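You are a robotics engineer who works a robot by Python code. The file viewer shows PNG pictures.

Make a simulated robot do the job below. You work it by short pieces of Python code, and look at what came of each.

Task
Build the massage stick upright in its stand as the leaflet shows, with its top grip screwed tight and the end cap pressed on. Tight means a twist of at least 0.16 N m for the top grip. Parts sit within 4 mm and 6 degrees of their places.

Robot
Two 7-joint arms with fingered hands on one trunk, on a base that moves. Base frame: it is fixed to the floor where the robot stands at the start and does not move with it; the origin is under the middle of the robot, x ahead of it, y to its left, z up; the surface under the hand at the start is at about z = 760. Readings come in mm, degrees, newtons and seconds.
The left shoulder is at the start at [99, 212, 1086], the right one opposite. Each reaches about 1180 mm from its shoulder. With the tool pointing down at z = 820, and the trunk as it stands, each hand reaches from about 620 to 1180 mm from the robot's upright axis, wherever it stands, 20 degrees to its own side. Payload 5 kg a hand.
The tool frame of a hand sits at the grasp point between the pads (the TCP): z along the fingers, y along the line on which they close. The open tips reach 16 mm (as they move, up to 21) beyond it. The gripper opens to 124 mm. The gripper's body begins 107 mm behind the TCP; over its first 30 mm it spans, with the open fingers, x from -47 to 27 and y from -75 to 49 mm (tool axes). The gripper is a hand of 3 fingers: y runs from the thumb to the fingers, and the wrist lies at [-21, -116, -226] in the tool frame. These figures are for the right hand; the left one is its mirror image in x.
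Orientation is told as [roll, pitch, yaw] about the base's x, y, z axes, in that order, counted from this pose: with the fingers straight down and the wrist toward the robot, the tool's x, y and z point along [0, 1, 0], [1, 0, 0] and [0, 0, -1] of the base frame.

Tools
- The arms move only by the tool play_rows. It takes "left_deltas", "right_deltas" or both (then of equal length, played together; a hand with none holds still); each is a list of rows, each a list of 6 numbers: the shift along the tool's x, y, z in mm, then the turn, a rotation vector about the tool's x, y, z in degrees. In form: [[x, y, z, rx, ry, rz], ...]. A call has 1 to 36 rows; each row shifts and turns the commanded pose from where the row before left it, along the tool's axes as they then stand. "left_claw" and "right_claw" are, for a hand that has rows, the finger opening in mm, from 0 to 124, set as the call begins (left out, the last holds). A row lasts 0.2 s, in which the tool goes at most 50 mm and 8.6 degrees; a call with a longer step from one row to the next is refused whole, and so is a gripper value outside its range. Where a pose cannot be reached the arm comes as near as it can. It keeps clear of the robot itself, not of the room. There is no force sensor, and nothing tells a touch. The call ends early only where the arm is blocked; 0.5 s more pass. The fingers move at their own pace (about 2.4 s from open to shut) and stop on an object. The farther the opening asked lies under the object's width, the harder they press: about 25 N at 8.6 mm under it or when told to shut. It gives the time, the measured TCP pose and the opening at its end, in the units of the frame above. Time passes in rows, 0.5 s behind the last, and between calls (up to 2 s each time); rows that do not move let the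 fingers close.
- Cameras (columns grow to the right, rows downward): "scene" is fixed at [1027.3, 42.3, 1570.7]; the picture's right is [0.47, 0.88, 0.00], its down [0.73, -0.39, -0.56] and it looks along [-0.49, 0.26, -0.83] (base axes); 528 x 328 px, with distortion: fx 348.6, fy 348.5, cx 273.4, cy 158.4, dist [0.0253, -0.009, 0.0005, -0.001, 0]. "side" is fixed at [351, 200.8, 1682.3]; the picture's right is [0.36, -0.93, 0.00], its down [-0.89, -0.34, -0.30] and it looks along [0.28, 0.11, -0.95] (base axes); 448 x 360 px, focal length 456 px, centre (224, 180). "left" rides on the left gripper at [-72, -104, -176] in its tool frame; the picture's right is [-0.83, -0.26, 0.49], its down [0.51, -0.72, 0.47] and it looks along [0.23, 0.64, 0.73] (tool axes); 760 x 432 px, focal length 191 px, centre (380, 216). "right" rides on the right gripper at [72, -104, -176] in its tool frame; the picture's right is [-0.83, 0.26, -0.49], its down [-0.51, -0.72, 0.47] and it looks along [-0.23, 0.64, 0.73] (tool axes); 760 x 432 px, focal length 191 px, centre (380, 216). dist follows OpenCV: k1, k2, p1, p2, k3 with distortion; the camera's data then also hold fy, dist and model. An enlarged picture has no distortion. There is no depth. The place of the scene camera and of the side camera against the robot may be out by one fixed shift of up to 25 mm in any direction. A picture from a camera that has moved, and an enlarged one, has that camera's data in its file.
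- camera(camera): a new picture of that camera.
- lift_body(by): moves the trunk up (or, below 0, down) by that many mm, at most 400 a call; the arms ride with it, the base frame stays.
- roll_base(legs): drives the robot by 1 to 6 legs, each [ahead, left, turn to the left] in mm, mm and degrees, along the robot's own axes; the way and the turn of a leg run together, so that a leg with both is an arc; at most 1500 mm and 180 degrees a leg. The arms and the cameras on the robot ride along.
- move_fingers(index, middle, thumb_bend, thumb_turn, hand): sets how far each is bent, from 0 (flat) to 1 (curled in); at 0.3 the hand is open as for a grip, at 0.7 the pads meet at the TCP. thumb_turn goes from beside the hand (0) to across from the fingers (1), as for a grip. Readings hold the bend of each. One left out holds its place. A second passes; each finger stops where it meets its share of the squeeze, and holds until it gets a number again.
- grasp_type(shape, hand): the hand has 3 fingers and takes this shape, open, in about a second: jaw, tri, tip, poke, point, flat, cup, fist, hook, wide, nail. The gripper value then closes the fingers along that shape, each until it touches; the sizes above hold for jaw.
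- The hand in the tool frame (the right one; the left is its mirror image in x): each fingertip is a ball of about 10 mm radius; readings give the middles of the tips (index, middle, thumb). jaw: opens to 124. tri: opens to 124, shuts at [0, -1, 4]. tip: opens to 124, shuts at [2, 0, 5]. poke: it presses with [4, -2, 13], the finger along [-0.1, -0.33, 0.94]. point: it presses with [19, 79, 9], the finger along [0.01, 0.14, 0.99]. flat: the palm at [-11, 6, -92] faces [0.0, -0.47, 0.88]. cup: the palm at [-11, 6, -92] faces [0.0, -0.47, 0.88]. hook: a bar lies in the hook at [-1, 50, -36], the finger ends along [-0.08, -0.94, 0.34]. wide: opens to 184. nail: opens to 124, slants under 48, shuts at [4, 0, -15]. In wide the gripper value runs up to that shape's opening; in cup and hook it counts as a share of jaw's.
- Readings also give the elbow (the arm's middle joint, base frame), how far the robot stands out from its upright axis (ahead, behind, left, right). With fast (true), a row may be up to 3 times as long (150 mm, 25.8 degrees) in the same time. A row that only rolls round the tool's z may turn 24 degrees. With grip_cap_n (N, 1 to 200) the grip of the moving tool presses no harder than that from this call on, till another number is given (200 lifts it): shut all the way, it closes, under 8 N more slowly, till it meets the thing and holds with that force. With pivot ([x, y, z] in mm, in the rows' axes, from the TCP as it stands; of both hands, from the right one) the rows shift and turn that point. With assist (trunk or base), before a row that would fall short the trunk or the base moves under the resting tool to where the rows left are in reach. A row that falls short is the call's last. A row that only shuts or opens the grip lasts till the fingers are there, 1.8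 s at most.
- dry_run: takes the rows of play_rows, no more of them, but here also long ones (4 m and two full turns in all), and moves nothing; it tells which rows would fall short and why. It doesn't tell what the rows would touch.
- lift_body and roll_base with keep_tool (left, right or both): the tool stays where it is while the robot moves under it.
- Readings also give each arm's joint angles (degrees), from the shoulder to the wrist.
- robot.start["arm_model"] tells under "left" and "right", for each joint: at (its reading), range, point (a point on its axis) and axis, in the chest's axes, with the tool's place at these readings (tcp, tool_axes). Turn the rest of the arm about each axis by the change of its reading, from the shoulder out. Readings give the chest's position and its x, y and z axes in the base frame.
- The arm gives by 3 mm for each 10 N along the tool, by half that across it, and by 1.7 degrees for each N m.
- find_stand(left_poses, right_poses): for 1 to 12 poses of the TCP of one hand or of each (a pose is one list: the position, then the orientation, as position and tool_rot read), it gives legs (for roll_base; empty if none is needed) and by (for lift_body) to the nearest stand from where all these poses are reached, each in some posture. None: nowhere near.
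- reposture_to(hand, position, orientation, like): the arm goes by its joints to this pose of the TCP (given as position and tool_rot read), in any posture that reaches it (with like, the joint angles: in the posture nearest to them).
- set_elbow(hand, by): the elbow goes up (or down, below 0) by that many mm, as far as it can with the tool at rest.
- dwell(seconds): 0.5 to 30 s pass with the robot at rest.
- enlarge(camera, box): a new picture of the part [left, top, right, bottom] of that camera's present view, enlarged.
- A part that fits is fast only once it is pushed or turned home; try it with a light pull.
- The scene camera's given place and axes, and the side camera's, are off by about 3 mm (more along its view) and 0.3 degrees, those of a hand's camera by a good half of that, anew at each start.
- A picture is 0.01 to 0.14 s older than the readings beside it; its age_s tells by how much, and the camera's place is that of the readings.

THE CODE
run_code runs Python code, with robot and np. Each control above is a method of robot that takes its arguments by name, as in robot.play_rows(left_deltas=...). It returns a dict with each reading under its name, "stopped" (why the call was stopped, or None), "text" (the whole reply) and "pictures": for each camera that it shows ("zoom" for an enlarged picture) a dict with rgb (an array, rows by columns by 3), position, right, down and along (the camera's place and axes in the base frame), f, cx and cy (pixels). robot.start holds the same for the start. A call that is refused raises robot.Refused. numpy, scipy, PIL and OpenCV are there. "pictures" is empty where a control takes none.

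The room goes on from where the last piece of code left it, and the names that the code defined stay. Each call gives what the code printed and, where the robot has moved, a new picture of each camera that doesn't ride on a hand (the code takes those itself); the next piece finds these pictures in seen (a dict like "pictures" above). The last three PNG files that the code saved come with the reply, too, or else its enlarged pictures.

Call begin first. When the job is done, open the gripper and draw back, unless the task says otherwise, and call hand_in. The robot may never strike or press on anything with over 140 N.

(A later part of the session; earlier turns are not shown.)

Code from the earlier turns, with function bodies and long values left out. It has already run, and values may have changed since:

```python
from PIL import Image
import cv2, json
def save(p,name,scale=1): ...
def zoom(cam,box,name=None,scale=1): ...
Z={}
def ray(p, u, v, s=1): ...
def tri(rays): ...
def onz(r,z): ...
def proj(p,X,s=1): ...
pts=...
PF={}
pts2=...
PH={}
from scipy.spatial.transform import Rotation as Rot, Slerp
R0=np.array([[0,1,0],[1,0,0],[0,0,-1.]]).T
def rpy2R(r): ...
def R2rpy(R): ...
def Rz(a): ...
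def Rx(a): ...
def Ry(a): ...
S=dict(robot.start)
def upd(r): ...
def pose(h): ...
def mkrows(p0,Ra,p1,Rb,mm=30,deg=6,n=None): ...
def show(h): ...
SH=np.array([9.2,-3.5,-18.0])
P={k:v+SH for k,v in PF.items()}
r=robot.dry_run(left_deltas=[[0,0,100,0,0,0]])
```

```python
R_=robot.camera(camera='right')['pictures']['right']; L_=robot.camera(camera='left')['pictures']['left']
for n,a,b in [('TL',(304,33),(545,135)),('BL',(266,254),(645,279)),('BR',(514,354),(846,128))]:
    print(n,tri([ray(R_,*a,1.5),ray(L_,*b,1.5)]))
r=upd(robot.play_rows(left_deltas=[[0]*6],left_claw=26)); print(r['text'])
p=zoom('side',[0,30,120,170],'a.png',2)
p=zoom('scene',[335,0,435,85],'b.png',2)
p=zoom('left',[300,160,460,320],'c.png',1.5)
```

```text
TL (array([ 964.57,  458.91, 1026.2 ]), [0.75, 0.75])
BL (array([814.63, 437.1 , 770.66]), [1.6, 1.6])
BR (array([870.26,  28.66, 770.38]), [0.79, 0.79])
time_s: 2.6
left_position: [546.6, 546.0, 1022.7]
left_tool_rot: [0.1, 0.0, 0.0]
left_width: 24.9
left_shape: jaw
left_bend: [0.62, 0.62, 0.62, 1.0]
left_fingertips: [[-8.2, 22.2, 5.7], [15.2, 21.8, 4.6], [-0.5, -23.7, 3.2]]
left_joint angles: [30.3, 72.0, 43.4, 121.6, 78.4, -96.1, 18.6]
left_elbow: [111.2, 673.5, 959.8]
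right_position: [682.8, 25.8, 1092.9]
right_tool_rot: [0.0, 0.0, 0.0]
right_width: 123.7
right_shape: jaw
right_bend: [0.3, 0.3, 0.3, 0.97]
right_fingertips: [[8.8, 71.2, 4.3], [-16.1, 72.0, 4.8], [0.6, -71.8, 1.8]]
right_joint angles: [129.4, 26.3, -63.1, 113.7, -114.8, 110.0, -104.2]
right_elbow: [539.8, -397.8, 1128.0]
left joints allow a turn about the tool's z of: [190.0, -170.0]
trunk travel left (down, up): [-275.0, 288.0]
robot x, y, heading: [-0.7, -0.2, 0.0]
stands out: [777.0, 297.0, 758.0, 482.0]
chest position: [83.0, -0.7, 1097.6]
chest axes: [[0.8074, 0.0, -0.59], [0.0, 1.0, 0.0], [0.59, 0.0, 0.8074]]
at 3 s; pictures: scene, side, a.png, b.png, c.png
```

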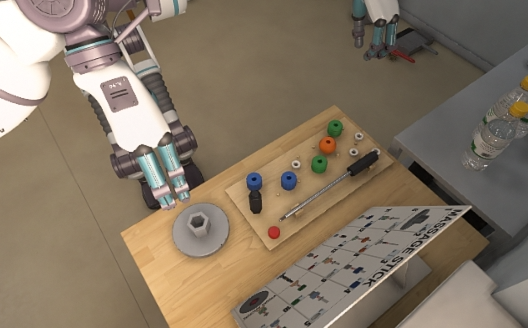

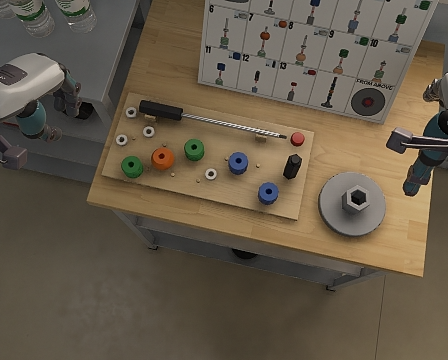

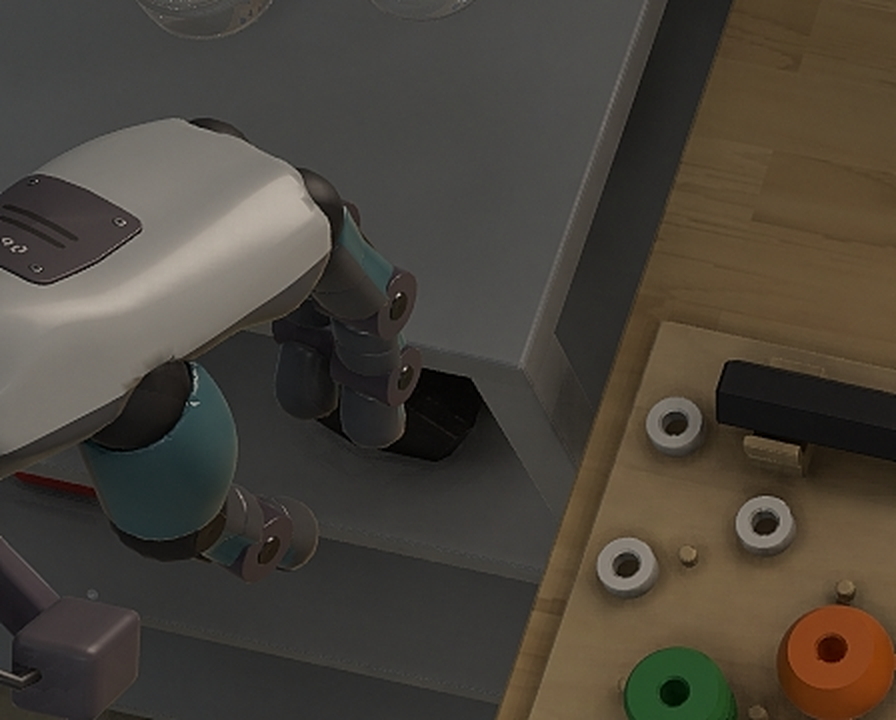

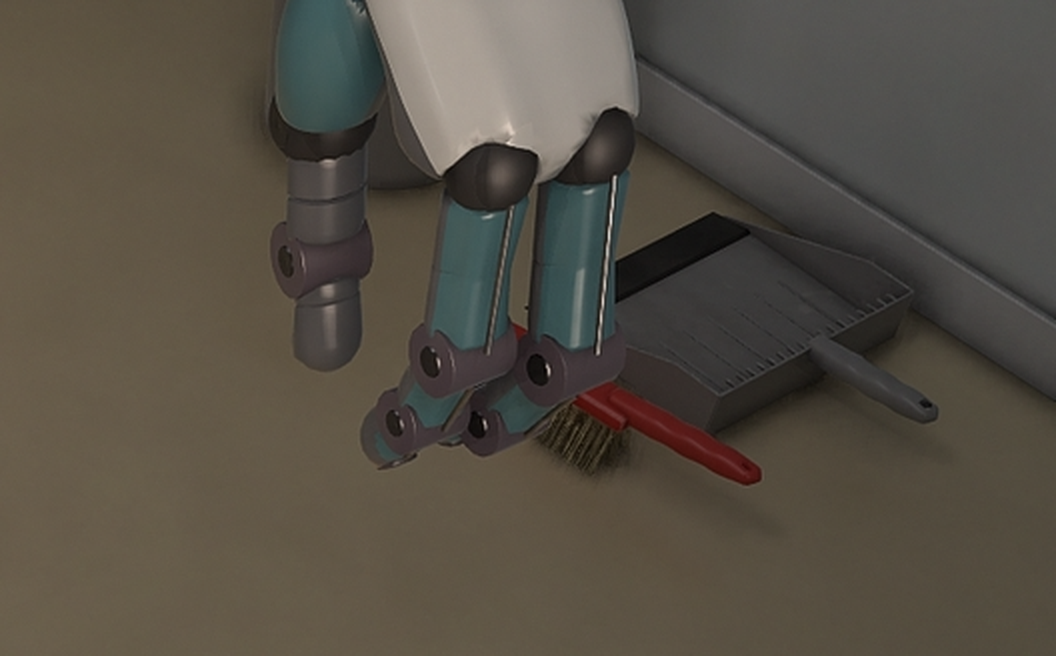

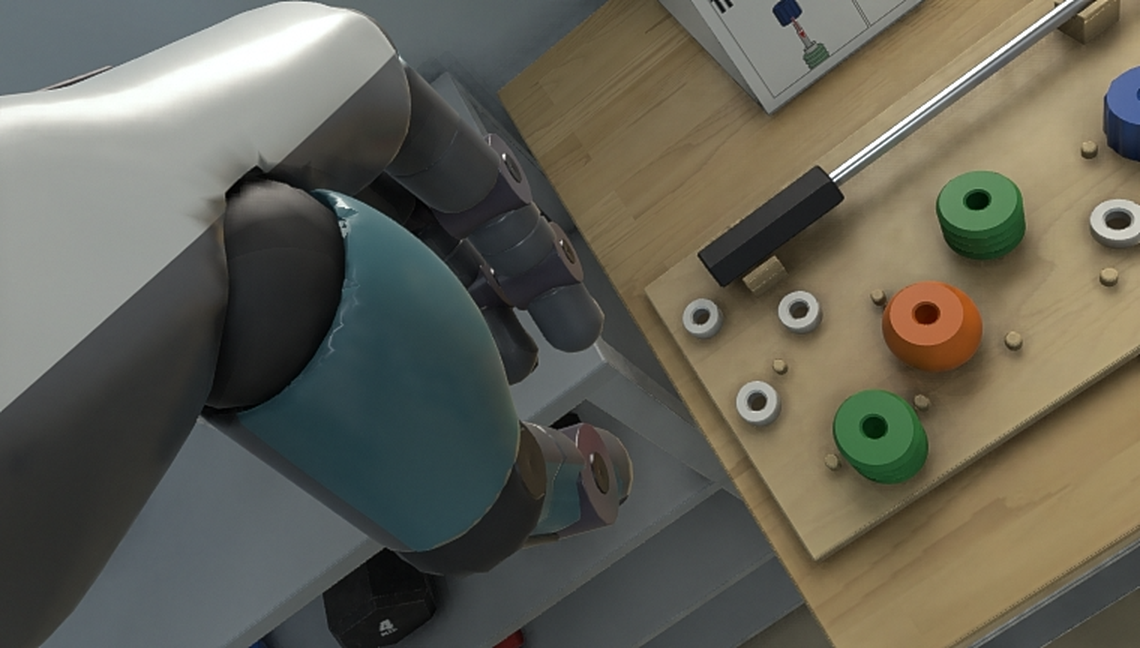

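```python
AM=robot.start['arm_model']
def chest(): return np.array(S['chest position'],float),np.array(S['chest axes'],float).T
def fk(h,q,ch=None):
    m=AM[h]; cp,cR=ch if ch is not None else chest()
    R=np.eye(3);t=np.zeros(3);pts=[];axs=[]
    for i in range(7):
        a=np.array(m['axis'][i]);a=a/np.linalg.norm(a);p=np.array(m['point'][i])
        pts.append(cp+cR@(R@p+t));axs.append(cR@R@a)
        Ri=Rot.from_rotvec(a*np.radians(q[i]-m['at'][i])).as_matrix()
        t=t+R@(p-Ri@p);R=R@Ri
    return cp+cR@(R@np.array(m['tcp'])+t),cR@R@np.array(m['tool_axes']).T,np.array(pts),np.array(axs)
def ik(h,p,R,q0,ch=None,it=100,margin=3):
    q=np.array(q0,float);rg=np.array(AM[h]['range']);lo=rg[:,0]+margin;hi=rg[:,1]-margin
    for k in range(it):
        x,Rc,pts,axs=fk(h,q,ch)
        e=np.r_[p-x,200*Rot.from_matrix(R@Rc.T).as_rotvec()]
        if np.linalg.norm(e)<0.2:break
        J=np.vstack([np.cross(axs,x-pts).T,200*axs.T])
        act=np.ones(7)
        for _ in range(3):
            Ja=J*act
            dq=np.degrees(Ja.T@np.linalg.solve(Ja@Ja.T+100*np.eye(6),e))
            bad=((q<=lo)&(dq<0))|((q>=hi)&(dq>0))
            if not bad.any():break
            act[bad]=0
        mx=np.abs(dq).max()
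        if mx>15:dq*=15/mx
        q=np.clip(q+dq,lo,hi)
    return q,np.linalg.norm(e),pts
for h in ['left','right']:
    x,R,pts,axs=fk(h,S[h+'_joint angles']);print(x,R2rpy(R));print(pts)
def allik(h,p,R,ch=None,n=25,seed=0):
    rng=np.random.default_rng(seed);rg=np.array(AM[h]['range']);out=[]
    for i in range(n):
        q,e,pts=ik(h,np.array(p,float),R,rng.uniform(rg[:,0]*.7+rg[:,1]*.3,rg[:,0]*.3+rg[:,1]*.7) if i else S[h+'_joint angles'],ch,it=60)
        if e<1: out.append((min((q-rg[:,0]).min(),(rg[:,1]-q).min()),q,pts[3],pts[5]))
    out.sort(key=lambda a:-a[0]);return out
def Rside(heading,tilt,h):
    # fingers lean from straight down toward 'heading' by tilt, closing line horizontal, index on top
    d=np.array([np.cos(np.radians(heading)),np.sin(np.radians(heading)),0]);t=np.radians(tilt)
    z=d*np.sin(t)+np.array([0,0,-1])*np.cos(t)
    y=np.array([-d[1],d[0],0])*(1 if h=='left' else -1)
    return np.array([np.cross(y,z),y,z]).T
for hd in [-100,-70,-40,-10]:
    for z in [850,950]:
        o=allik('left',[672,37,z],Rside(hd,90,'left'),n=6); print(hd,z,len(o),o[0] if o else None)
```

```text
[ 546.15  545.02 1023.09] [-0.02  0.04 -0.05]
[[  99.15  127.2  1085.8 ]
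 [  99.15  211.   1085.8 ]
 [  94.58  347.53 1041.68]
 [ 112.43  673.68  959.5 ]
 [ 223.61  661.87 1052.98]
 [ 430.54  566.53 1248.61]
 [ 463.59  566.5  1204.71]]
[ 681.69   24.98 1092.99] [ 0.12 -0.08 -0.01]
[[  99.15 -128.7  1085.8 ]
 [  99.15 -212.4  1085.8 ]
 [ 227.58 -276.03 1093.06]
 [ 540.57 -395.68 1127.16]
 [ 572.17 -270.14 1194.11]
 [ 565.6     3.24 1318.29]
 [ 598.72    3.32 1274.44]]
-100 850 6 (np.float64(30.37716737788483), array([ 48.4 ,  33.85, -18.22, 113.62, 100.42, -38.72,  34.47]), array([218.15, 468.17, 698.63]), array([597.11, 279.12, 828.65]))
-100 950 6 (np.float64(24.52445794452464), array([  51.96,    5.92,    4.99,  119.48, -102.24,   72.8 , -131.58]), array([263.16, 263.54, 637.98]), array([597.12, 279.18, 928.63]))
-70 850 6 (np.float64(15.354070649977217), array([ 40.76,  36.25, -25.15, 128.65,  11.32, -23.48, 114.32]), array([163.33, 481.63, 694.85]), array([486.09, 209.25, 828.63]))
-70 950 6 (np.float64(8.703353422177571), array([  41.1 ,    1.68,   -1.13,  135.3 , -140.42,   56.27, -112.56]), array([176.22, 224.35, 612.43]), array([486.1 , 209.27, 928.65]))
-40 850 3 (np.float64(10.625376848552122), array([ 39.65,  24.89, -35.8 , 133.37, 139.3 ,  53.42, -36.63]), array([155.28, 393.29, 645.55]), array([424.87,  93.23, 828.68]))
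-40 950 3 (np.float64(3.5360883902644957), array([ 52.32,  27.28, -38.67, 140.46, 150.03,  68.04, -42.08]), array([247.35, 410.34, 675.31]), array([424.85,  93.24, 928.68]))
-10 850 3 (np.float64(10.606663578355958), array([ 27.37, -12.39, -28.57, 125.35, 100.47,  52.95, -41.77]), array([ 59.56,  91.55, 622.8 ]), array([429.87, -37.87, 828.67]))
-10 950 3 (np.float64(12.228289763205908), array([ 39.04,  -9.18, -34.06, 131.77, 108.94,  67.77, -54.58]), array([152.55, 114.85, 618.78]), array([429.86, -37.87, 928.67]))
at 3 s; pictures: none, as the robot has not moved
```

```python
cp,cR=chest()
def best(h,p,R,ch,n=6):
    o=allik(h,p,R,ch,n=n)
    return 'none' if not o else '%.0f q%s e%s'%(o[0][0],np.round(o[0][1]).astype(int),np.round(o[0][2]).astype(int))
for dx,dy in [(-150,0),(-220,0)]:
    ch=(cp+[dx,dy,0],cR); print('base',dx,dy)
    print(' rodpick',best('left',[725,390,797],rpy2R([0,0,8]),ch))
    for hd in [-70,-10]: print(' rodins',hd,best('left',[672,37,900],Rside(hd,90,'left'),ch))
    for hd in [-90,-60]:
        print(' thread',hd,best('left',[672,37,1100],Rside(hd,35,'left'),ch))
        print(' low',hd,best('left',[672,37,875],Rside(hd,35,'left'),ch))
        print(' pick',hd,best('left',[580,480,790],Rside(hd,35,'left'),ch))
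    for yaw in [60,0,-60,-120]:
        print(' screw',yaw,best('left',[672,37,1135],rpy2R([0,0,yaw]),ch))
```

```text
base -150 0
 rodpick 27 q[ 77  36 -16  93  31 -88  21] e[229 487 811]
 rodins -70 32 q[ 54  15 -12 112  44 -37  72] e[123 325 653]
 rodins -10 24 q[ 56   1 -34 111 -62 -72 142] e[139 202 645]
 thread -90 31 q[ 108   33  -40  102 -115   84 -115] e[352 452 985]
 low -90 30 q[ 76  20 -21 106  42 -85  48] e[269 360 760]
 pick -90 49 q[ 48  63  -1  95  91 -61  14] e[ 29 636 878]
 thread -60 18 q[ 114   33  -50  110 -133   97  -81] e[ 363  446 1023]
 low -60 9 q[-45 138  74 114  42 -63 131] e[ 325  504 1137]
 pick -60 33 q[-22  93  42 111  59 -29  84] e[   5  688 1088]
 screw 60 none
 screw 0 10 q[ 128   26  -58   93 -121  105 -125] e[ 392  392 1120]
 screw -60 32 q[131  31 -63  83  95 -83  -6] e[ 372  431 1140]
 screw -120 10 q[ 160   16 -125   55  -14   92   90] e[ 350  317 1328]
base -220 0
 rodpick 33 q[ 85  34 -22  79  31 -82  19] e[208 464 845]
 rodins -70 43 q[ 65  24 -24 101  43 -26  83] e[119 393 712]
 rodins -10 24 q[ 63   1 -33 101 -59 -70 145] e[120 201 671]
 thread -90 34 q[ 111   29  -42   90 -116   81 -122] e[ 301  422 1000]
 low -90 36 q[ 83  19 -24  94  44 -79  45] e[234 356 797]
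 pick -90 53 q[ 65  60 -16  85  90 -62  11] e[ 28 620 884]
 thread -60 24 q[ 116   30  -51   99 -135   91  -87] e[ 306  422 1028]
 low -60 31 q[ 88  26 -41 103  25 -84  87] e[242 396 832]
 pick -60 42 q[ 53  63 -10 102  58 -54  59] e[-21 633 881]
 screw 60 none
 screw 0 16 q[ 129   22  -59   81 -124   99 -133] e[ 333  361 1127]
 screw -60 33 q[137  27 -73  68 101 -78 -16] e[ 312  395 1180]
 screw -120 8 q[ 150    4 -126   24  -13  107   84] e[ 325  214 1263]
at 3 s; pictures: none, as the robot has not moved
```

```python
r=upd(robot.roll_base(legs=[[-200,0,0]])); print(r['text'])
```

```text
time_s: 4.8
left_position: [347.8, 546.1, 1023.3]
left_tool_rot: [0.1, 0.0, 0.1]
left_width: 24.7
left_shape: jaw
left_bend: [0.62, 0.62, 0.62, 1.0]
left_fingertips: [[-8.2, 22.2, 5.7], [15.2, 21.8, 4.6], [-0.5, -23.7, 3.2]]
left_joint angles: [30.3, 72.0, 43.4, 121.6, 78.3, -96.1, 18.6]
left_elbow: [-85.2, 676.6, 959.9]
right_position: [483.4, 26.4, 1092.8]
right_tool_rot: [0.0, 0.0, 0.1]
right_width: 123.7
right_shape: jaw
right_bend: [0.3, 0.3, 0.3, 0.97]
right_fingertips: [[8.8, 71.2, 4.3], [-16.1, 72.0, 4.8], [0.6, -71.8, 1.8]]
right_joint angles: [129.4, 26.3, -63.2, 113.7, -114.8, 110.0, -104.2]
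right_elbow: [342.7, -393.6, 1130.4]
trunk travel left (down, up): [-275.0, 289.0]
robot x, y, heading: [-198.1, 1.7, 0.2]
stands out: [778.0, 297.0, 758.0, 481.0]
chest position: [-114.8, 0.4, 1097.4]
chest axes: [[0.807, 0.0011, -0.5906], [-0.0014, 1.0, 0.0], [0.5906, 0.0008, 0.807]]
at 5 s; pictures: scene, side
```

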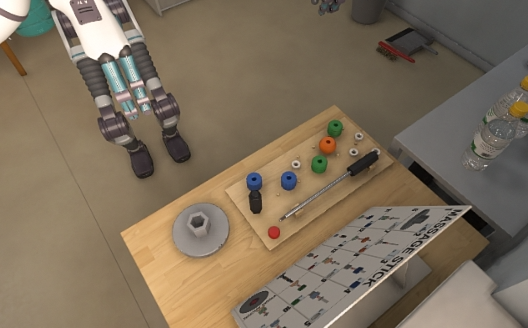

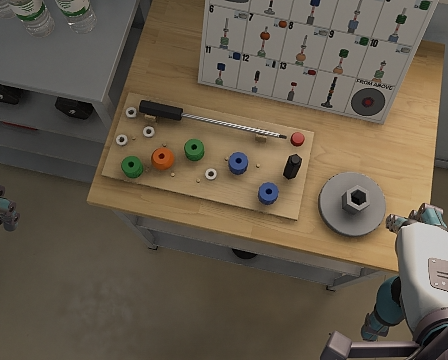

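```python
CMD={h:pose(h) for h in ['left','right']}
def sync(h): CMD[h]=pose(h)
def err(h):
    p,R=pose(h); return p-CMD[h][0],Rot.from_matrix(R@CMD[h][1].T).as_rotvec(degrees=True)
def go(h,p=None,R=None,mm=30,deg=6,n=None,claw=None,cap=None,dry=False,quiet=False,pad=0):
    p0,Ra=CMD[h]; p=p0 if p is None else np.array(p,float); R=Ra if R is None else R
    rows=mkrows(p0,Ra,p,R,mm,deg,n)+[[0.]*6]*pad
    if dry:
        t=robot.dry_run(**{h+'_deltas':rows})['text']; print(t); return t
    for i in range(0,len(rows),36):
        kw={h+'_deltas':rows[i:i+36]}
        if claw is not None and i==0: kw[h+'_claw']=claw
        if cap is not None and i==0: kw['grip_cap_n']=cap
        r=upd(robot.play_rows(**kw))
        if r['stopped']: print(r['text']); sync(h); raise RuntimeError('stopped')
    CMD[h]=(p,R); e=err(h)
    if not quiet: print(h,'at',S[h+'_position'],S[h+'_tool_rot'],'w',S[h+'_width'],'err',e[0],e[1],'q',np.round(S[h+'_joint angles']).astype(int))
    return r
def rel(h,d,**k): return go(h,CMD[h][0]+np.array(d,float),**k)
def cam(h):
    p,R=pose(h); sg=1 if h=='right' else -1
    return p+R@np.array([72*sg,-104,-176.])
LAST={}
def pic(c):
    p=robot.camera(camera=c)['pictures'][c]; LAST[c]=p; return p
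def look(c,X,half=40,name=None,scale=1.5):
    # enlarged picture round the point X (base frame), about +-half mm
    p=pic(c); X=np.array(X,float)
    if c in('side','scene'): X=X-SH
    uv=proj(p,X); H,W=p['rgb'].shape[:2]; z=(X-p['position'])@p['along']
    hv=max(half*p['f']/z,H/12); hu=hv*W/H
    u=np.clip(uv[0],hu,W-hu); v=np.clip(uv[1],hv,H-hv)
    q=dict(robot.enlarge(camera=c,box=[int(round(u-hu)),int(round(v-hv)),int(round(u+hu)),int(round(v+hv))])['pictures']['zoom'])
    if c in('side','scene'): q['position']=q['position']+SH
    q['s']=scale
    if c in CMD: q['tool']=pose(c)
    if name: save(q,name,scale)
    return q
def rr(q,u,v): return ray(q,u,v,q['s'])
sd=dict(seen['side']); sd['position']=sd['position']+SH
for uv in [(422,275),(88,200),(446,15),(160,0)]: print('table',onz(ray(sd,*uv),760))
go('right',[560,-230,1020],rpy2R([0,0,30]),dry=True)
go('left',[700,400,900],rpy2R([0,0,8]),dry=True)
```

```text
table [ 585.43 -129.93  760.  ]
table [486.26 545.37 760.  ]
table [1194.83  -38.83  760.  ]
table [990.85 604.75 760.  ]
every row is in reach
right fingertips at the last pose, as now bent (base frame): [[616.0, -187.0, 1016.0], [629.0, -208.0, 1015.0], [496.0, -266.0, 1018.0]]
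every row is in reach
left fingertips at the last pose, as now bent (base frame): [[721.0, 395.0, 896.0], [718.0, 418.0, 896.0], [674.0, 396.0, 897.0]]
at 5 s; pictures: scene, side
```

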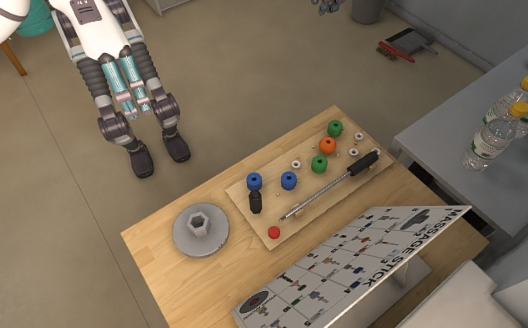

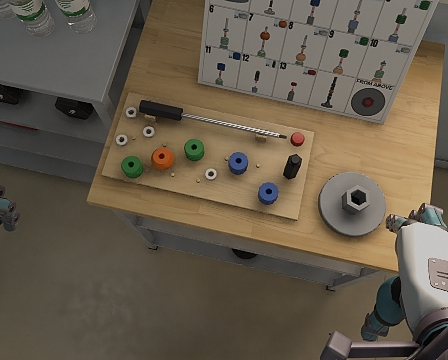

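```python
go('right',[560,-230,1020],rpy2R([0,0,30]))
go('left',[700,400,900],rpy2R([0,0,8]))
Z['a']=look('left',[715,430,793],70,'a.png')
Z['b']=look('right',[700,400,860],90,'b.png')
save(LAST['right'],'c.png',1.3)
```

```text
right at [560.3, -230.2, 1020.1] [-0.1, 0.0, 30.0] w 123.7 err [ 0.3 -0.2  0.1] [-0.09 -0.05 -0.  ] q [ 121   58  -63  108  -98   78 -160]
left at [697.7, 398.7, 898.7] [-0.3, 0.1, 7.9] w 24.7 err [-2.3 -1.3 -1.3] [-0.31  0.06 -0.1 ] q [-14 134  33  89  90 -38  50]
at 11 s; pictures: scene, side, a.png, b.png, c.png
```

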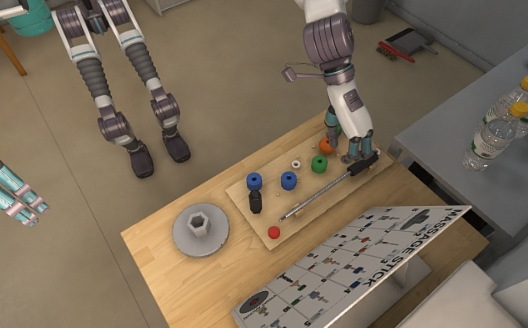

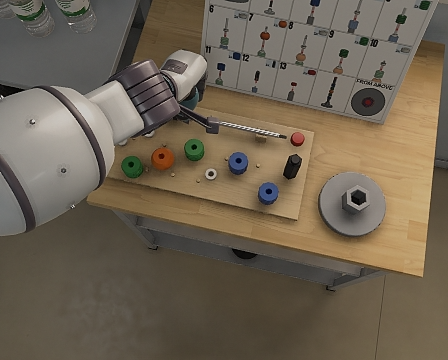

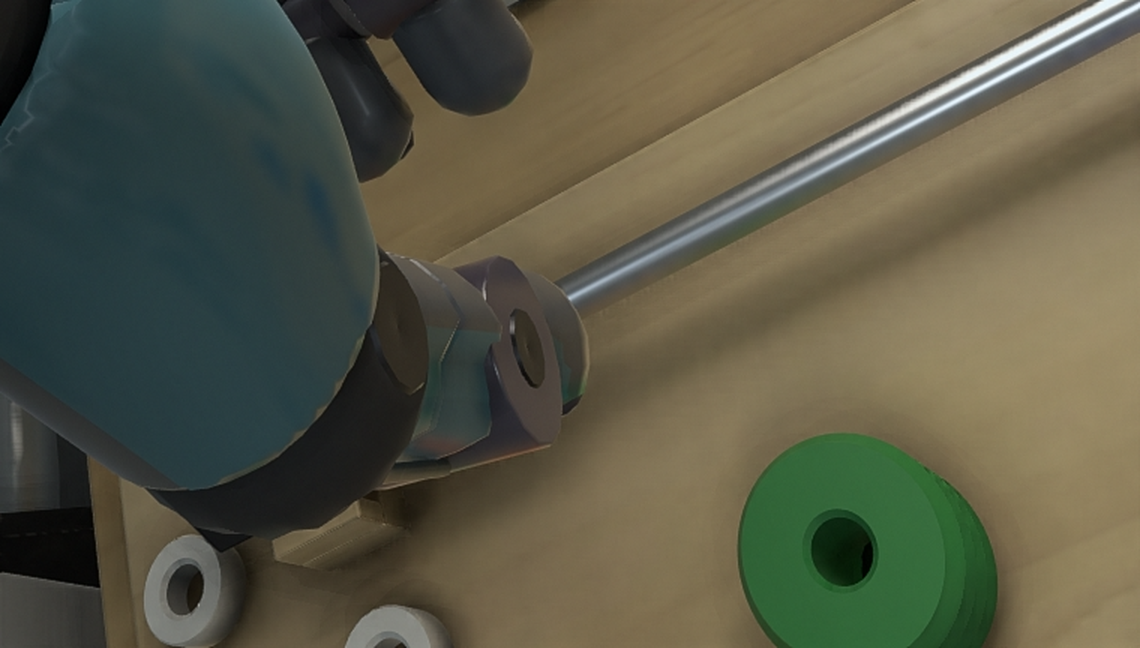

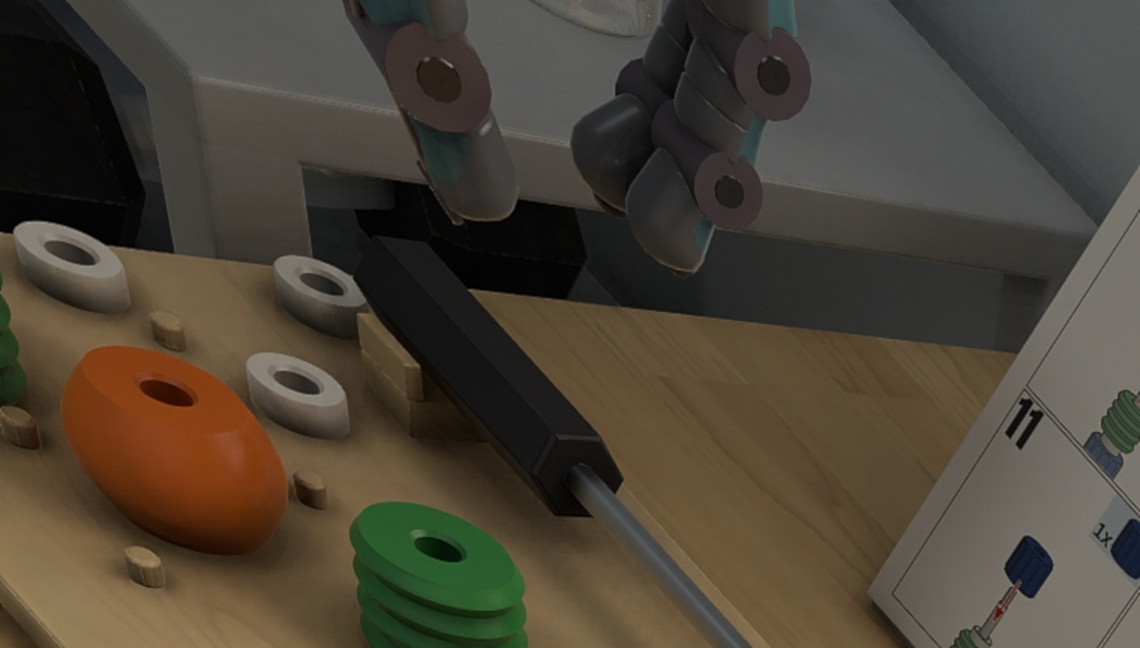

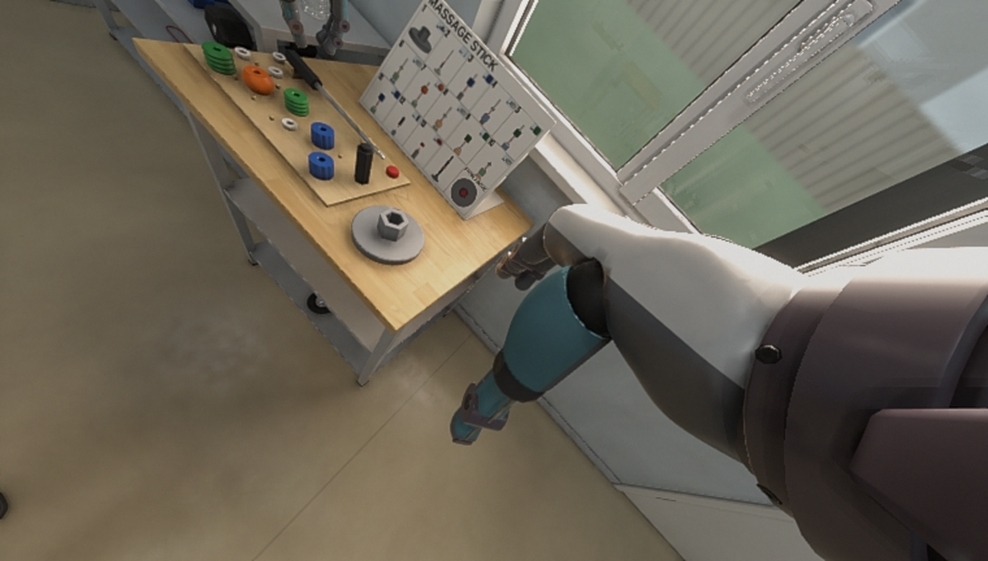

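```python
r=upd(robot.dwell(seconds=0.5)); print(err('left'))
def draw(q,pts,name,lines=[],r=4):
    s=q['s']; im=np.array(Image.fromarray(q['rgb']).resize((int(q['rgb'].shape[1]*s),int(q['rgb'].shape[0]*s)),Image.LANCZOS))
    for X in pts:
        u,v=proj(q,X,s); cv2.drawMarker(im,(int(round(u)),int(round(v))),(255,0,255),cv2.MARKER_CROSS,2*r+3,1)
    for L in lines:
        uv=np.array([proj(q,X,s) for X in L]); cv2.polylines(im,[np.round((uv-0.5)*16).astype(np.int32)],False,(255,255,0),1,cv2.LINE_AA,4)
    Image.fromarray(im).save(name)
def circ(c,r,ax=(0,0,1),n=40,a0=0):
    ax=np.array(ax,float);ax/=np.linalg.norm(ax); e1=np.array([1.,0,0]) if abs(ax[0])<.9 else np.array([0,0,1.]); e1-=ax*(e1@ax); e1/=np.linalg.norm(e1); e2=np.cross(ax,e1)
    return [np.array(c)+r*(np.cos(t)*e1+np.sin(t)*e2) for t in np.linspace(0,2*np.pi,n+1)+np.radians(a0)]
Z['a']=look('left',[690,350,793],90)
draw(Z['a'],[P[k] for k in P],'a.png',[[P['rodbase'],P['rodsh']]])
draw(Z['b'],[P[k] for k in P],'b.png',[[P['rodbase'],P['rodsh']]])
```

```text
(array([-2.2, -1.2, -1.2]), array([-0.21,  0.07, -0.1 ]))
at 11 s; pictures: scene, side, a.png, b.png
```

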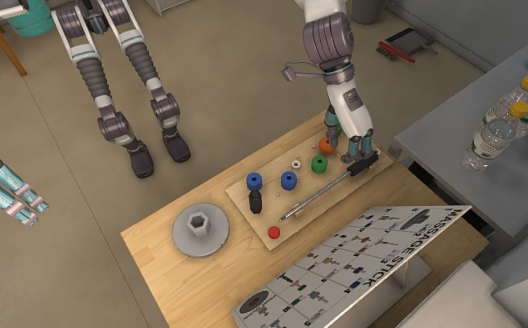

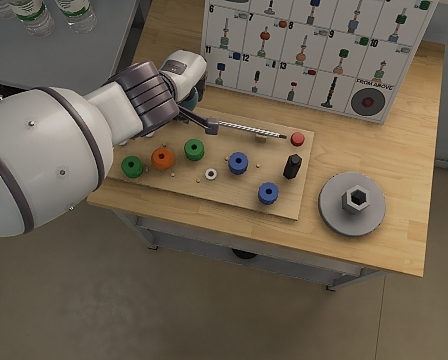

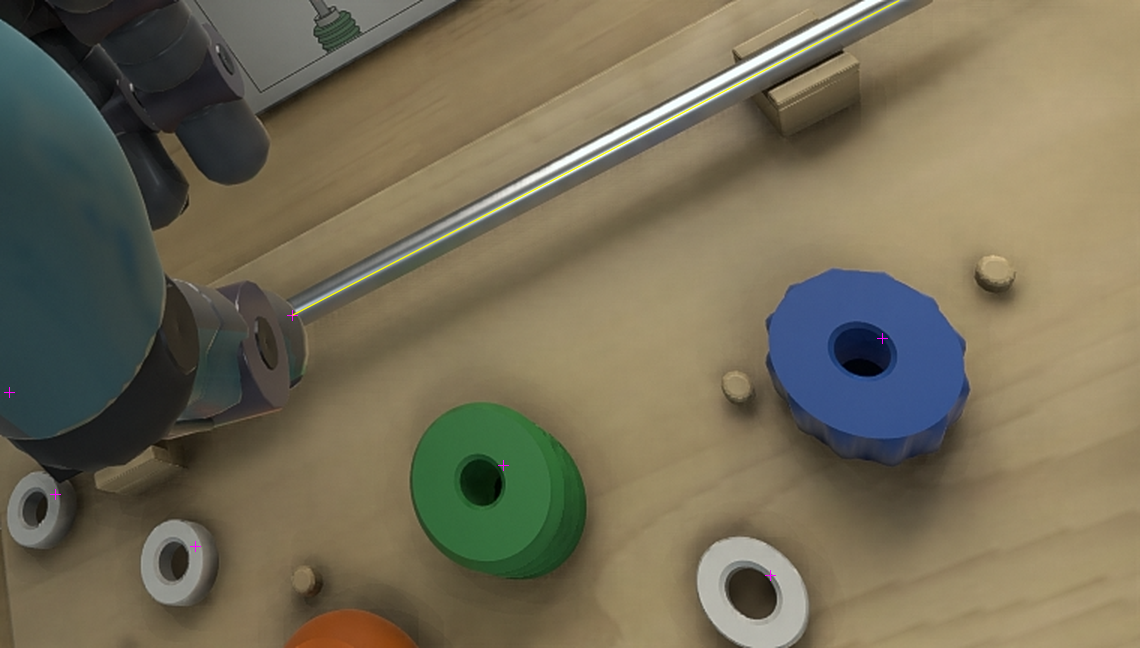

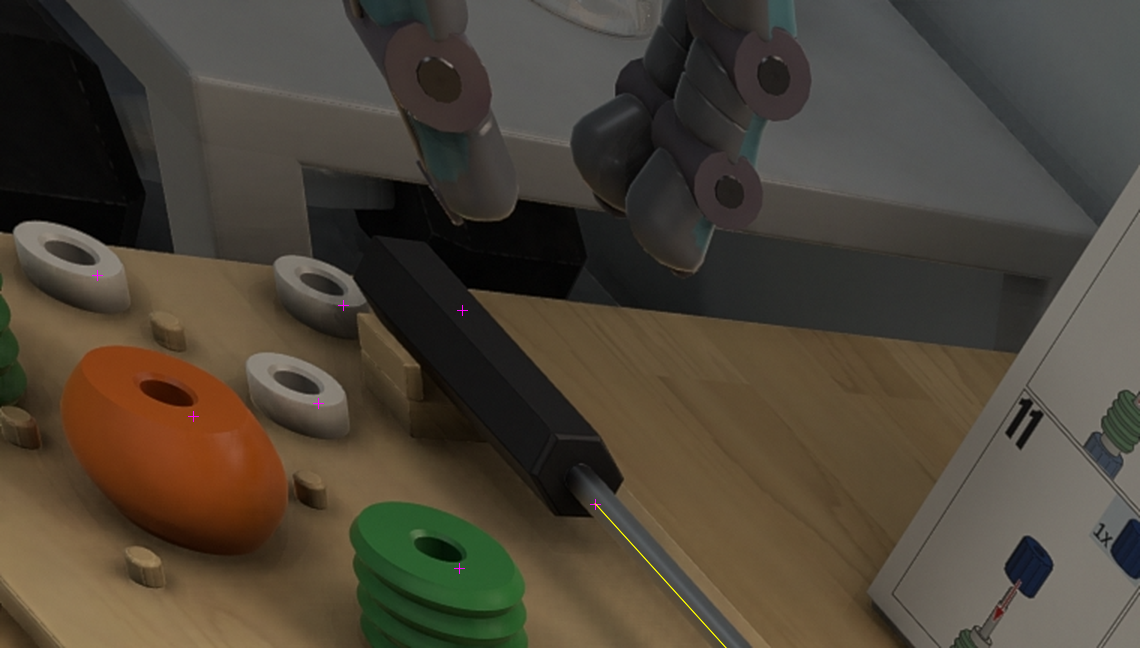

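```python
from scipy.optimize import least_squares
OBS=[] # (camname, pic-geometry, epoch, point, u, v) with u,v at scale 1
def geo(q,c):
    g={k:np.array(q[k],float) if k in('position','right','down','along') else q[k] for k in('position','right','down','along','f','cx','cy')}
    return g
def addobs(c,q,s,ep,d,raw=False):
    g=geo(q.get('raw',q),c)
    for k,(u,v) in d.items(): OBS.append((c,g,ep,k,u/s,v/s))
cn={'s':'side','c':'scene','r':'right','l':'left'}
for k,v in pts.items():
    for a,u,w in v: addobs(cn[a[0]],Z[a],2,0,{k:(u,w)})
for k,v in pts2.items():
    for a,u,w in v: addobs(cn[a[0]],Z[a],1.5,0,{k:(u,w)})
addobs('left',Z['l2'],1.5,0,dict(greenA=(445,475),orange=(510,335),greenB=(572,195),sp1=(301,444),sp2=(353,332),sp3=(233,340),sp4=(746,220),blueA=(789,66),blueB=(1088,12),tray1=(164,306),tray2=(373,638)))
addobs('left',Z['a'],1.5,1,dict(greenB=(480,480),blueA=(862,349),sp4=(751,591),sp2=(173,561),sp3=(35,510)))
addobs('right',Z['b'],1.5,1,dict(greenB=(437,547),orange=(166,390),sp1=(70,252),sp2=(297,380),sp3=(320,285),rodbase=(578,474)))
CAMS=['left','right','side','scene']
def corr(g,d,base=None):
    A=np.array([g['right'],g['down'],g['along']]).T
    U,_,Vt=np.linalg.svd(A);A=U@Vt
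    o=g['position']+A@d[:3]; A=A@Rot.from_rotvec(d[3:],degrees=True).as_matrix()
    if base is not None:
        Rb=Rz(base[2]); c=np.array([-198.,0,0]); o=Rb@(o-c)+c+[base[0],base[1],0]; A=Rb@A
    h=dict(g); h['position']=o;h['right'],h['down'],h['along']=A.T; return h
def BA():
    global CAL,SHF,BASE,PB
    names=sorted({o[3] for o in OBS}); x0=np.r_[np.zeros(24),SH,np.zeros(3),np.concatenate([P[k] for k in names])]
    def res(x,det=False):
        out=[];cache={}
        for c,g,ep,k,u,v in OBS:
            key=(c,ep,tuple(g['position']),g['f'],g['cx'])
            if key not in cache:
                i=CAMS.index(c); h=corr(g,x[6*i:6*i+6],x[27:30] if (ep==0 and i<2) else None)
                if i>=2: h['position']=h['position']+x[24:27]
                cache[key]=h
            h=cache[key]; j=30+3*names.index(k); X=x[j:j+3]
            e=(proj(h,X)-[u,v]); z=(X-h['position'])@h['along']
            out+=list(e*z/h['f']/0.35)
        if det: return np.array(out).reshape(-1,2)*0.35
        for i in range(4):
            s=(1.2,0.12) if i<2 else (3,0.25)
            out+=list(x[6*i:6*i+3]/s[0])+list(x[6*i+3:6*i+6]/s[1])
        out+=list(x[24:27]/20)+list(x[27:30]/[2,2,0.1])
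        return np.array(out)
    s=least_squares(res,x0,loss='soft_l1'); x=s.x
    CAL={c:x[6*i:6*i+6] for i,c in enumerate(CAMS)};SHF=x[24:27];BASE=x[27:30]
    PB={k:x[30+3*i:33+3*i] for i,k in enumerate(names)}
    e=res(x,True); print('rms',np.sqrt((e**2).mean()),CAL,SHF,BASE)
    for o,a in zip(OBS,e):
        if np.linalg.norm(a)>0.9: print('  out',o[0],o[2],o[3],a)
BA()
for k in PB: print(k,PB[k])
```

```text
Traceback (most recent call last):
  File "code15", line 11, in <module>
    for k,v in pts.items():
               ^^^^^^^^^
AttributeError: 'numpy.ndarray' object has no attribute 'items'. Did you mean: 'item'?
at 11 s; pictures: none, as the robot has not moved
```

```python
pts1={
'greenA':[('s1',285,519),('c1',493,122)],'orange':[('s1',486,465),('c1',432,260)],'greenB':[('s1',698,405),('c1',362,419)],
'sp1':[('s1',224,357),('c1',684,212)],'sp2':[('s1',400,304),('c1',639,343)],'sp3':[('s1',286,177),('c1',823,341)],'sp4':[('s1',808,581),('c1',167,444)],
'blueA':[('s2',322,329),('c2',628,128)],'blueB':[('s2',540,550),('c2',373,137)],'grip':[('s2',732,319),('c2',380,243)],'cap':[('s2',751,163),('c2',520,522)],
'rodtip':[('s2',669,161),('c2',564,439)],'rodsh':[('s2',613,150),('c2',603,411)],'rodbase':[('s1',617,197),('c1',613,511)],
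'tray1':[('s1',272,48),('c1',969,425)],'tray2':[('s1',91,586),('c1',565,56)],'tray3':[('s2',867,124),('c2',487,655)],'tray4':[('s3',98,557),('c2',161,217)],
'h1':[('s3',580,281),('c3',485,337)],'h2':[('s3',673,331),('c3',387,364)],'h3':[('s3',682,435),('c3',321,301)],
'h4':[('s3',594,484),('c3',353,212)],'h5':[('s3',498,432),('c3',448,184)],'h6':[('s3',493,329),('c3',515,245)]}
OBS=[]
for k,v in pts1.items():
    for a,u,w in v: addobs(cn[a[0]],Z[a],2,0,{k:(u,w)})
for k,v in pts2.items():
    for a,u,w in v: addobs(cn[a[0]],Z[a],1.5,0,{k:(u,w)})
addobs('left',Z['l2'],1.5,0,dict(greenA=(445,475),orange=(510,335),greenB=(572,195),sp1=(301,444),sp2=(353,332),sp3=(233,340),sp4=(746,220),blueA=(789,66),blueB=(1088,12),tray1=(164,306),tray2=(373,638)))
addobs('left',Z['a'],1.5,1,dict(greenB=(480,480),blueA=(862,349),sp4=(751,591),sp2=(173,561),sp3=(35,510)))
addobs('right',Z['b'],1.5,1,dict(greenB=(437,547),orange=(166,390),sp1=(70,252),sp2=(297,380),sp3=(320,285),rodbase=(578,474)))
CAMS=['left','right','side','scene']
def corr(g,d,base=None):
    A=np.array([g['right'],g['down'],g['along']]).T
    U,_,Vt=np.linalg.svd(A);A=U@Vt
    o=g['position']+A@d[:3]; A=A@Rot.from_rotvec(d[3:],degrees=True).as_matrix()
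    if base is not None:
        Rb=Rz(base[2]); c=np.array([-198.,0,0]); o=Rb@(o-c)+c+[base[0],base[1],0]; A=Rb@A
    h=dict(g); h['position']=o;h['right'],h['down'],h['along']=A.T; return h
def BA():
    global CAL,SHF,BASE,PB
    names=sorted({o[3] for o in OBS}); x0=np.r_[np.zeros(24),SH,np.zeros(3),np.concatenate([P[k] for k in names])]
    def res(x,det=False):
        out=[];cache={}
        for c,g,ep,k,u,v in OBS:
            key=(c,ep,tuple(g['position']),g['f'],g['cx'])
            if key not in cache:
                i=CAMS.index(c); h=corr(g,x[6*i:6*i+6],x[27:30] if (ep==0 and i<2) else None)
                if i>=2: h['position']=h['position']+x[24:27]
                cache[key]=h
            h=cache[key]; j=30+3*names.index(k); X=x[j:j+3]
            e=(proj(h,X)-[u,v]); z=(X-h['position'])@h['along']
            out+=list(e*z/h['f']/0.35)
        if det: return np.array(out).reshape(-1,2)*0.35
        for i in range(4):
            s=(1.2,0.12) if i<2 else (3,0.25)
            out+=list(x[6*i:6*i+3]/s[0])+list(x[6*i+3:6*i+6]/s[1])
        out+=list(x[24:27]/20)+list(x[27:30]/[2,2,0.1])
        return np.array(out)
    s=least_squares(res,x0,loss='soft_l1',max_nfev=40); x=s.x
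    CAL={c:x[6*i:6*i+6] for i,c in enumerate(CAMS)};SHF=x[24:27];BASE=x[27:30]
    PB={k:x[30+3*i:33+3*i] for i,k in enumerate(names)}
    e=res(x,True); print('rms',np.sqrt((e**2).mean()),CAL,SHF,BASE)
    for o,a in zip(OBS,e):
        if np.linalg.norm(a)>0.9: print('  out',o[0],o[2],o[3],a)
BA()
for k in PB: print(k,PB[k])
```

```text
rms 0.29718134028030624 {'left': array([ 0.28, -0.19, -1.88,  0.08,  0.15,  0.04]), 'right': array([-0.95, -0.05,  0.5 , -0.05, -0.02,  0.03]), 'side': array([ 0.64,  0.4 , -0.09, -0.17, -0.25, -0.19]), 'scene': array([ 0.72, -0.02,  0.07, -0.26,  0.19,  0.09])} [ 6.25 -3.83 -3.59] [-0.3   0.53  0.09]
  out scene 0 cap [-0.02 -1.33]
  out side 0 rodbase [-0.38 -1.37]
  out scene 0 rodbase [-0.38 -0.98]
  out left 0 rodtip [-0.41 -0.92]
  out right 0 h5 [-1.16 -0.27]
  out left 0 h5 [1.1  0.17]
  out right 0 h6 [ 0.27 -1.21]
blueA [660.47 286.23 804.2 ]
blueB [621.72 206.85 804.03]
cap [761.15 189.21 785.23]
greenA [573.63 487.08 803.45]
greenB [655.29 382.07 804.06]
grip [684.76 180.24 855.43]
h1 [693.05  48.34 818.41]
h2 [688.58  23.7  819.03]
h3 [664.21  14.55 818.96]
h4 [644.64  31.02 818.55]
h5 [649.03  56.17 818.5 ]
h6 [673.24  65.24 818.18]
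orange [612.8  436.13 803.84]
rodbase [716.56 436.89 796.1 ]
rodsh [745.41 228.33 796.26]
rodtip [747.93 212.25 795.93]
sp1 [623.27 537.33 778.78]
sp2 [661.02 491.5  779.22]
sp3 [688.99 545.99 778.31]
sp4 [621.07 331.62 779.73]
tray1 [734.94 574.53 768.59]
tray2 [538.88 547.45 768.08]
tray3 [791.89 161.15 770.65]
tray4 [596.77 133.41 769.83]
at 11 s; pictures: none, as the robot has not moved
```

```python
def fix(q,c):
    q=dict(q); q['raw']=geo(q,c); h=corr(q['raw'],CAL[c])
    if c in('side','scene'): h['position']=h['position']+SHF
    q.update(h); q['c']=c
    if c in CMD: q['tool']=pose(c)
    return q
def pic(c):
    p=fix(robot.camera(camera=c)['pictures'][c],c); p['s']=1; LAST[c]=p; return p
def look(c,X,half=40,name=None,scale=1.5):
    p=pic(c); X=np.array(X,float)
    uv=proj(p,X); H,W=p['rgb'].shape[:2]; z=(X-p['position'])@p['along']
    hv=min(max(half*p['f']/z,H/12),H/2); hu=hv*W/H
    u=np.clip(uv[0],hu,W-hu); v=np.clip(uv[1],hv,H-hv)
    q=fix(robot.enlarge(camera=c,box=[int(round(u-hu)),int(round(v-hv)),int(round(u+hu)),int(round(v+hv))])['pictures']['zoom'],c)
    q['s']=scale
    if name: save(q,name,scale)
    return q
P.update(PB)
Z['a']=look('left',[680,160,810],110); draw(Z['a'],P.values(),'a.png')
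Z['b']=look('right',[680,120,810],90); draw(Z['b'],P.values(),'b.png')
```

```text
at 11 s; pictures: a.png, b.png
```

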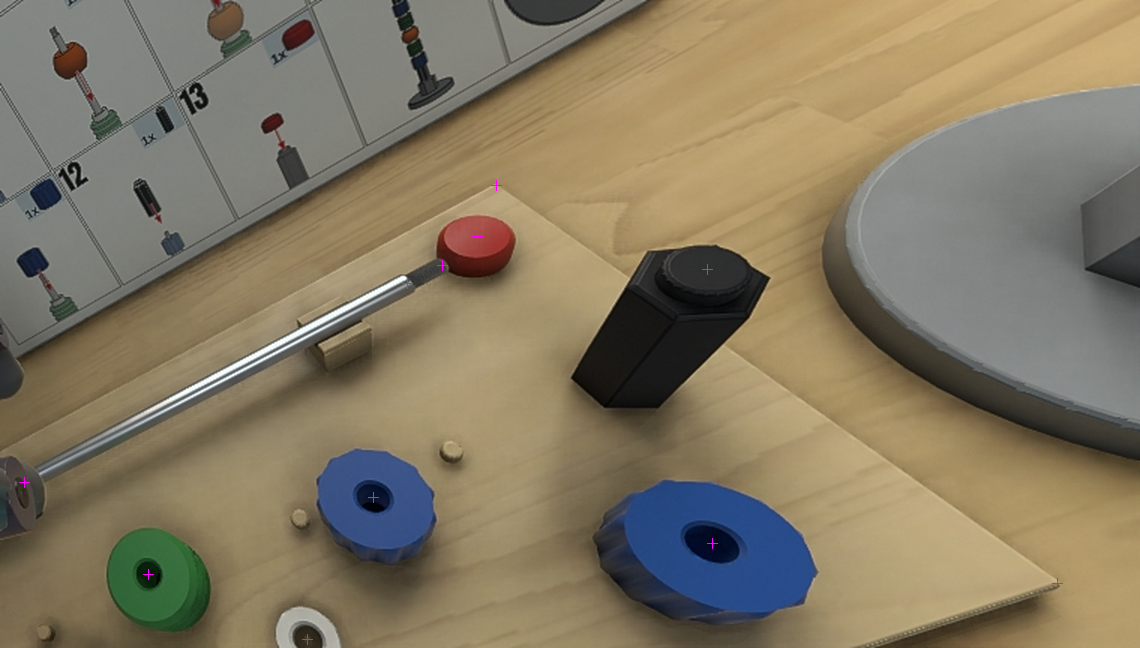

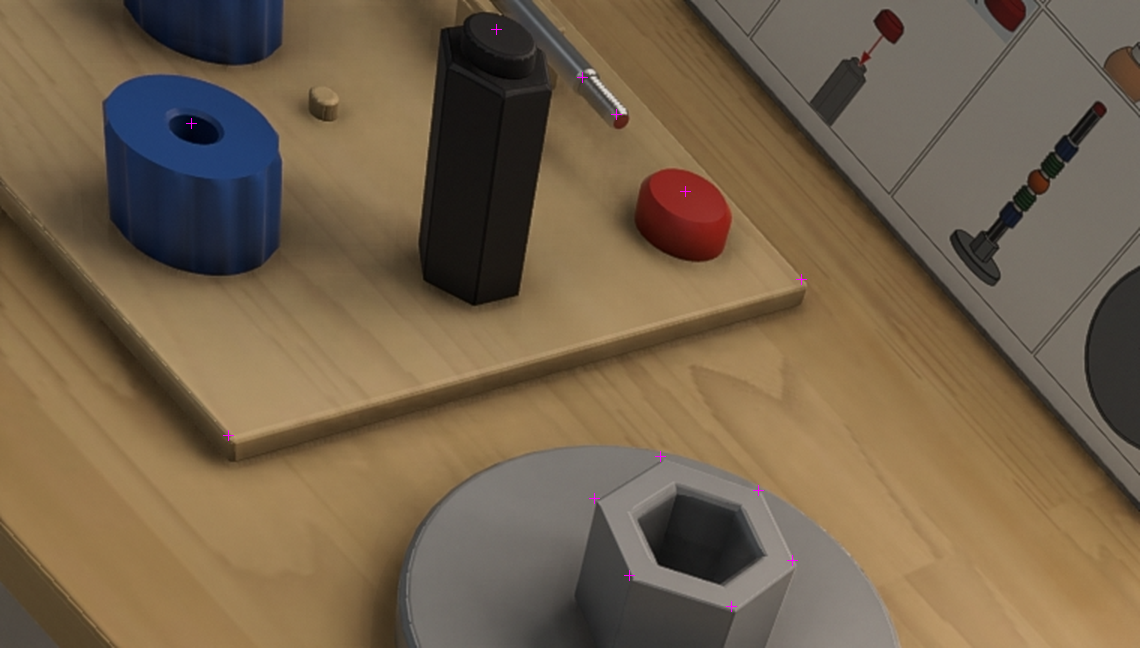

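```python
addobs('left',Z['a'],1.5,1,dict(blueB=(712,543),grip=(707,269),cap=(478,236),tray3=(497,186),tray4=(1058,584)))
addobs('right',Z['b'],1.5,1,dict(blueB=(196,126),grip=(499,37),cap=(686,195),rodtip=(621,121),tray3=(805,285),tray4=(233,440),h6=(663,460),h1=(762,495),h2=(796,566),h3=(735,611),h4=(632,580),h5=(597,501)))
OBS[:]=[o for o in OBS if not(o[3]=='rodbase' and o[0] in('side','scene'))]
addobs('left',Z['l2'],1.5,0,dict(rodbase=(393,172)))
GROUPS=[['greenA','greenB','orange','blueA','blueB'],['sp1','sp2','sp3','sp4'],['tray1','tray2','tray3','tray4'],['h1','h2','h3','h4','h5','h6']]
def BA():
    global CAL,SHF,BASE,PB
    names=sorted({o[3] for o in OBS}); x0=np.r_[np.concatenate([CAL[c] for c in CAMS]),SHF,BASE,np.concatenate([P[k] for k in names])]
    def res(x,det=False):
        out=[];cache={}
        for c,g,ep,k,u,v in OBS:
            key=(c,ep,tuple(g['position']),g['f'],g['cx'])
            if key not in cache:
                i=CAMS.index(c); h=corr(g,x[6*i:6*i+6],x[27:30] if (ep==0 and i<2) else None)
                if i>=2: h['position']=h['position']+x[24:27]
                cache[key]=h
            h=cache[key]; j=30+3*names.index(k); X=x[j:j+3]
            e=(proj(h,X)-[u,v]); z=(X-h['position'])@h['along']
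            out+=list(e*z/h['f']/0.35)
        if det: return np.array(out).reshape(-1,2)*0.35
        for i in range(4):
            s=(1.2,0.12) if i<2 else (3,0.25)
            out+=list(x[6*i:6*i+3]/s[0])+list(x[6*i+3:6*i+6]/s[1])
        out+=list(x[24:27]/20)+list(x[27:30]/[2,2,0.1])
        for G in GROUPS:
            z=np.array([x[32+3*names.index(k)] for k in G]); out+=list((z-z.mean())/0.15)
        return np.array(out)
    s=least_squares(res,x0,loss='soft_l1',max_nfev=40); x=s.x
    CAL={c:x[6*i:6*i+6] for i,c in enumerate(CAMS)};SHF=x[24:27];BASE=x[27:30]
    PB={k:x[30+3*i:33+3*i] for i,k in enumerate(names)}
    e=res(x,True); print('rms',np.sqrt((e**2).mean()),CAL,SHF,BASE)
    for o,a in zip(OBS,e):
        if np.linalg.norm(a)>0.9: print('  out',o[0],o[2],o[3],a)
BA(); P.update(PB)
for k in PB: print(k,PB[k])
H=np.array([P['h%d'%i] for i in range(1,7)]); C=H.mean(0); d=H-C
print('socket',C,np.linalg.norm(d[:,:2],axis=1),np.degrees(np.arctan2(d[:,1],d[:,0]))%60)
u=P['rodbase']-P['rodtip']; print(np.linalg.norm(u),np.degrees(np.arctan2(-u[0],u[1])))
```

```text
rms 0.29625432936651036 {'left': array([ 0.45, -0.6 , -1.63, -0.01,  0.02,  0.02]), 'right': array([-1.69, -0.74,  0.99,  0.01,  0.01,  0.01]), 'side': array([ 0.34,  0.94, -1.17, -0.25, -0.32, -0.23]), 'scene': array([ 1.21,  1.15,  0.31, -0.07,  0.13, -0.03])} [ 8.91 -4.4  -3.75] [-0.79  0.36  0.06]
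  out scene 0 cap [-0.18 -1.56]
  out right 0 h5 [-1.16 -0.4 ]
  out left 0 h5 [1.12 0.16]
  out right 0 h6 [ 0.25 -1.39]
blueA [660.94 286.43 803.93]
blueB [622.38 207.02 803.88]
cap [761.67 189.52 784.63]
greenA [573.61 487.15 803.96]
greenB [655.48 382.47 804.03]
grip [685.5  180.33 854.5 ]
h1 [694.02  48.34 817.58]
h2 [689.57  23.55 817.67]
h3 [665.15  14.45 817.7 ]
h4 [645.44  31.05 817.62]
h5 [649.84  56.27 817.66]
h6 [674.06  65.4  817.59]
orange [612.79 436.41 804.01]
rodbase [716.24 436.77 797.54]
rodsh [746.04 228.66 795.52]
rodtip [748.94 212.4  794.55]
sp1 [623.14 537.49 779.26]
sp2 [661.   491.86 779.3 ]
sp3 [688.75 546.01 779.18]
sp4 [621.38 331.88 779.29]
tray1 [734.78 574.82 769.08]
tray2 [538.71 547.34 769.09]
tray3 [792.88 161.25 769.16]
tray4 [597.42 133.42 769.09]
socket [669.68  39.84 817.64] [25.78 25.71 25.79 25.79 25.76 25.93] [19.24 20.69 19.89 19.94 20.39 20.27]
226.75838788070874 8.292935891920466
at 11 s; pictures: none, as the robot has not moved
```

```python
def fine(h,p,R=None,tol=0.4,it=2,**k):
    # move so that the measured pose is (p,R)
    p=np.array(p,float); R=CMD[h][1] if R is None else R
    go(h,p,R,quiet=True,**k)
    for i in range(it):
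        pm,Rm=pose(h); dp=p-pm; dR=R@Rm.T
        if np.linalg.norm(dp)<tol and np.linalg.norm(Rot.from_matrix(dR).as_rotvec(degrees=True))<0.2: break
        go(h,CMD[h][0]+dp,dR@CMD[h][1],quiet=True)
    pm,Rm=pose(h); print(h,'at',pm,S[h+'_tool_rot'],'w',S[h+'_width'],'off',pm-p,'q',np.round(S[h+'_joint angles']).astype(int))
    CMD[h]=(p,R) if False else CMD[h]
G=np.array([721.3,402.2,799])
fine('left',G+[0,0,40],rpy2R([0,0,8.2]),claw=28)
print(err('left'))
Z['a']=look('left',G,60); draw(Z['a'],[G-[0,0,3]],'a.png',[[P['rodbase'],P['rodsh']]])
```

```text
left at [721.1 402.2 838.4] [0.4, 0.1, 8.3] w 25.9 off [-0.2  0.  -0.6] q [-21 137  33  84  87 -34  53]
(array([-2.1, -1.3,  0.2]), array([ 0.28,  0.14, -0.1 ]))
at 13 s; pictures: scene, side, a.png
```

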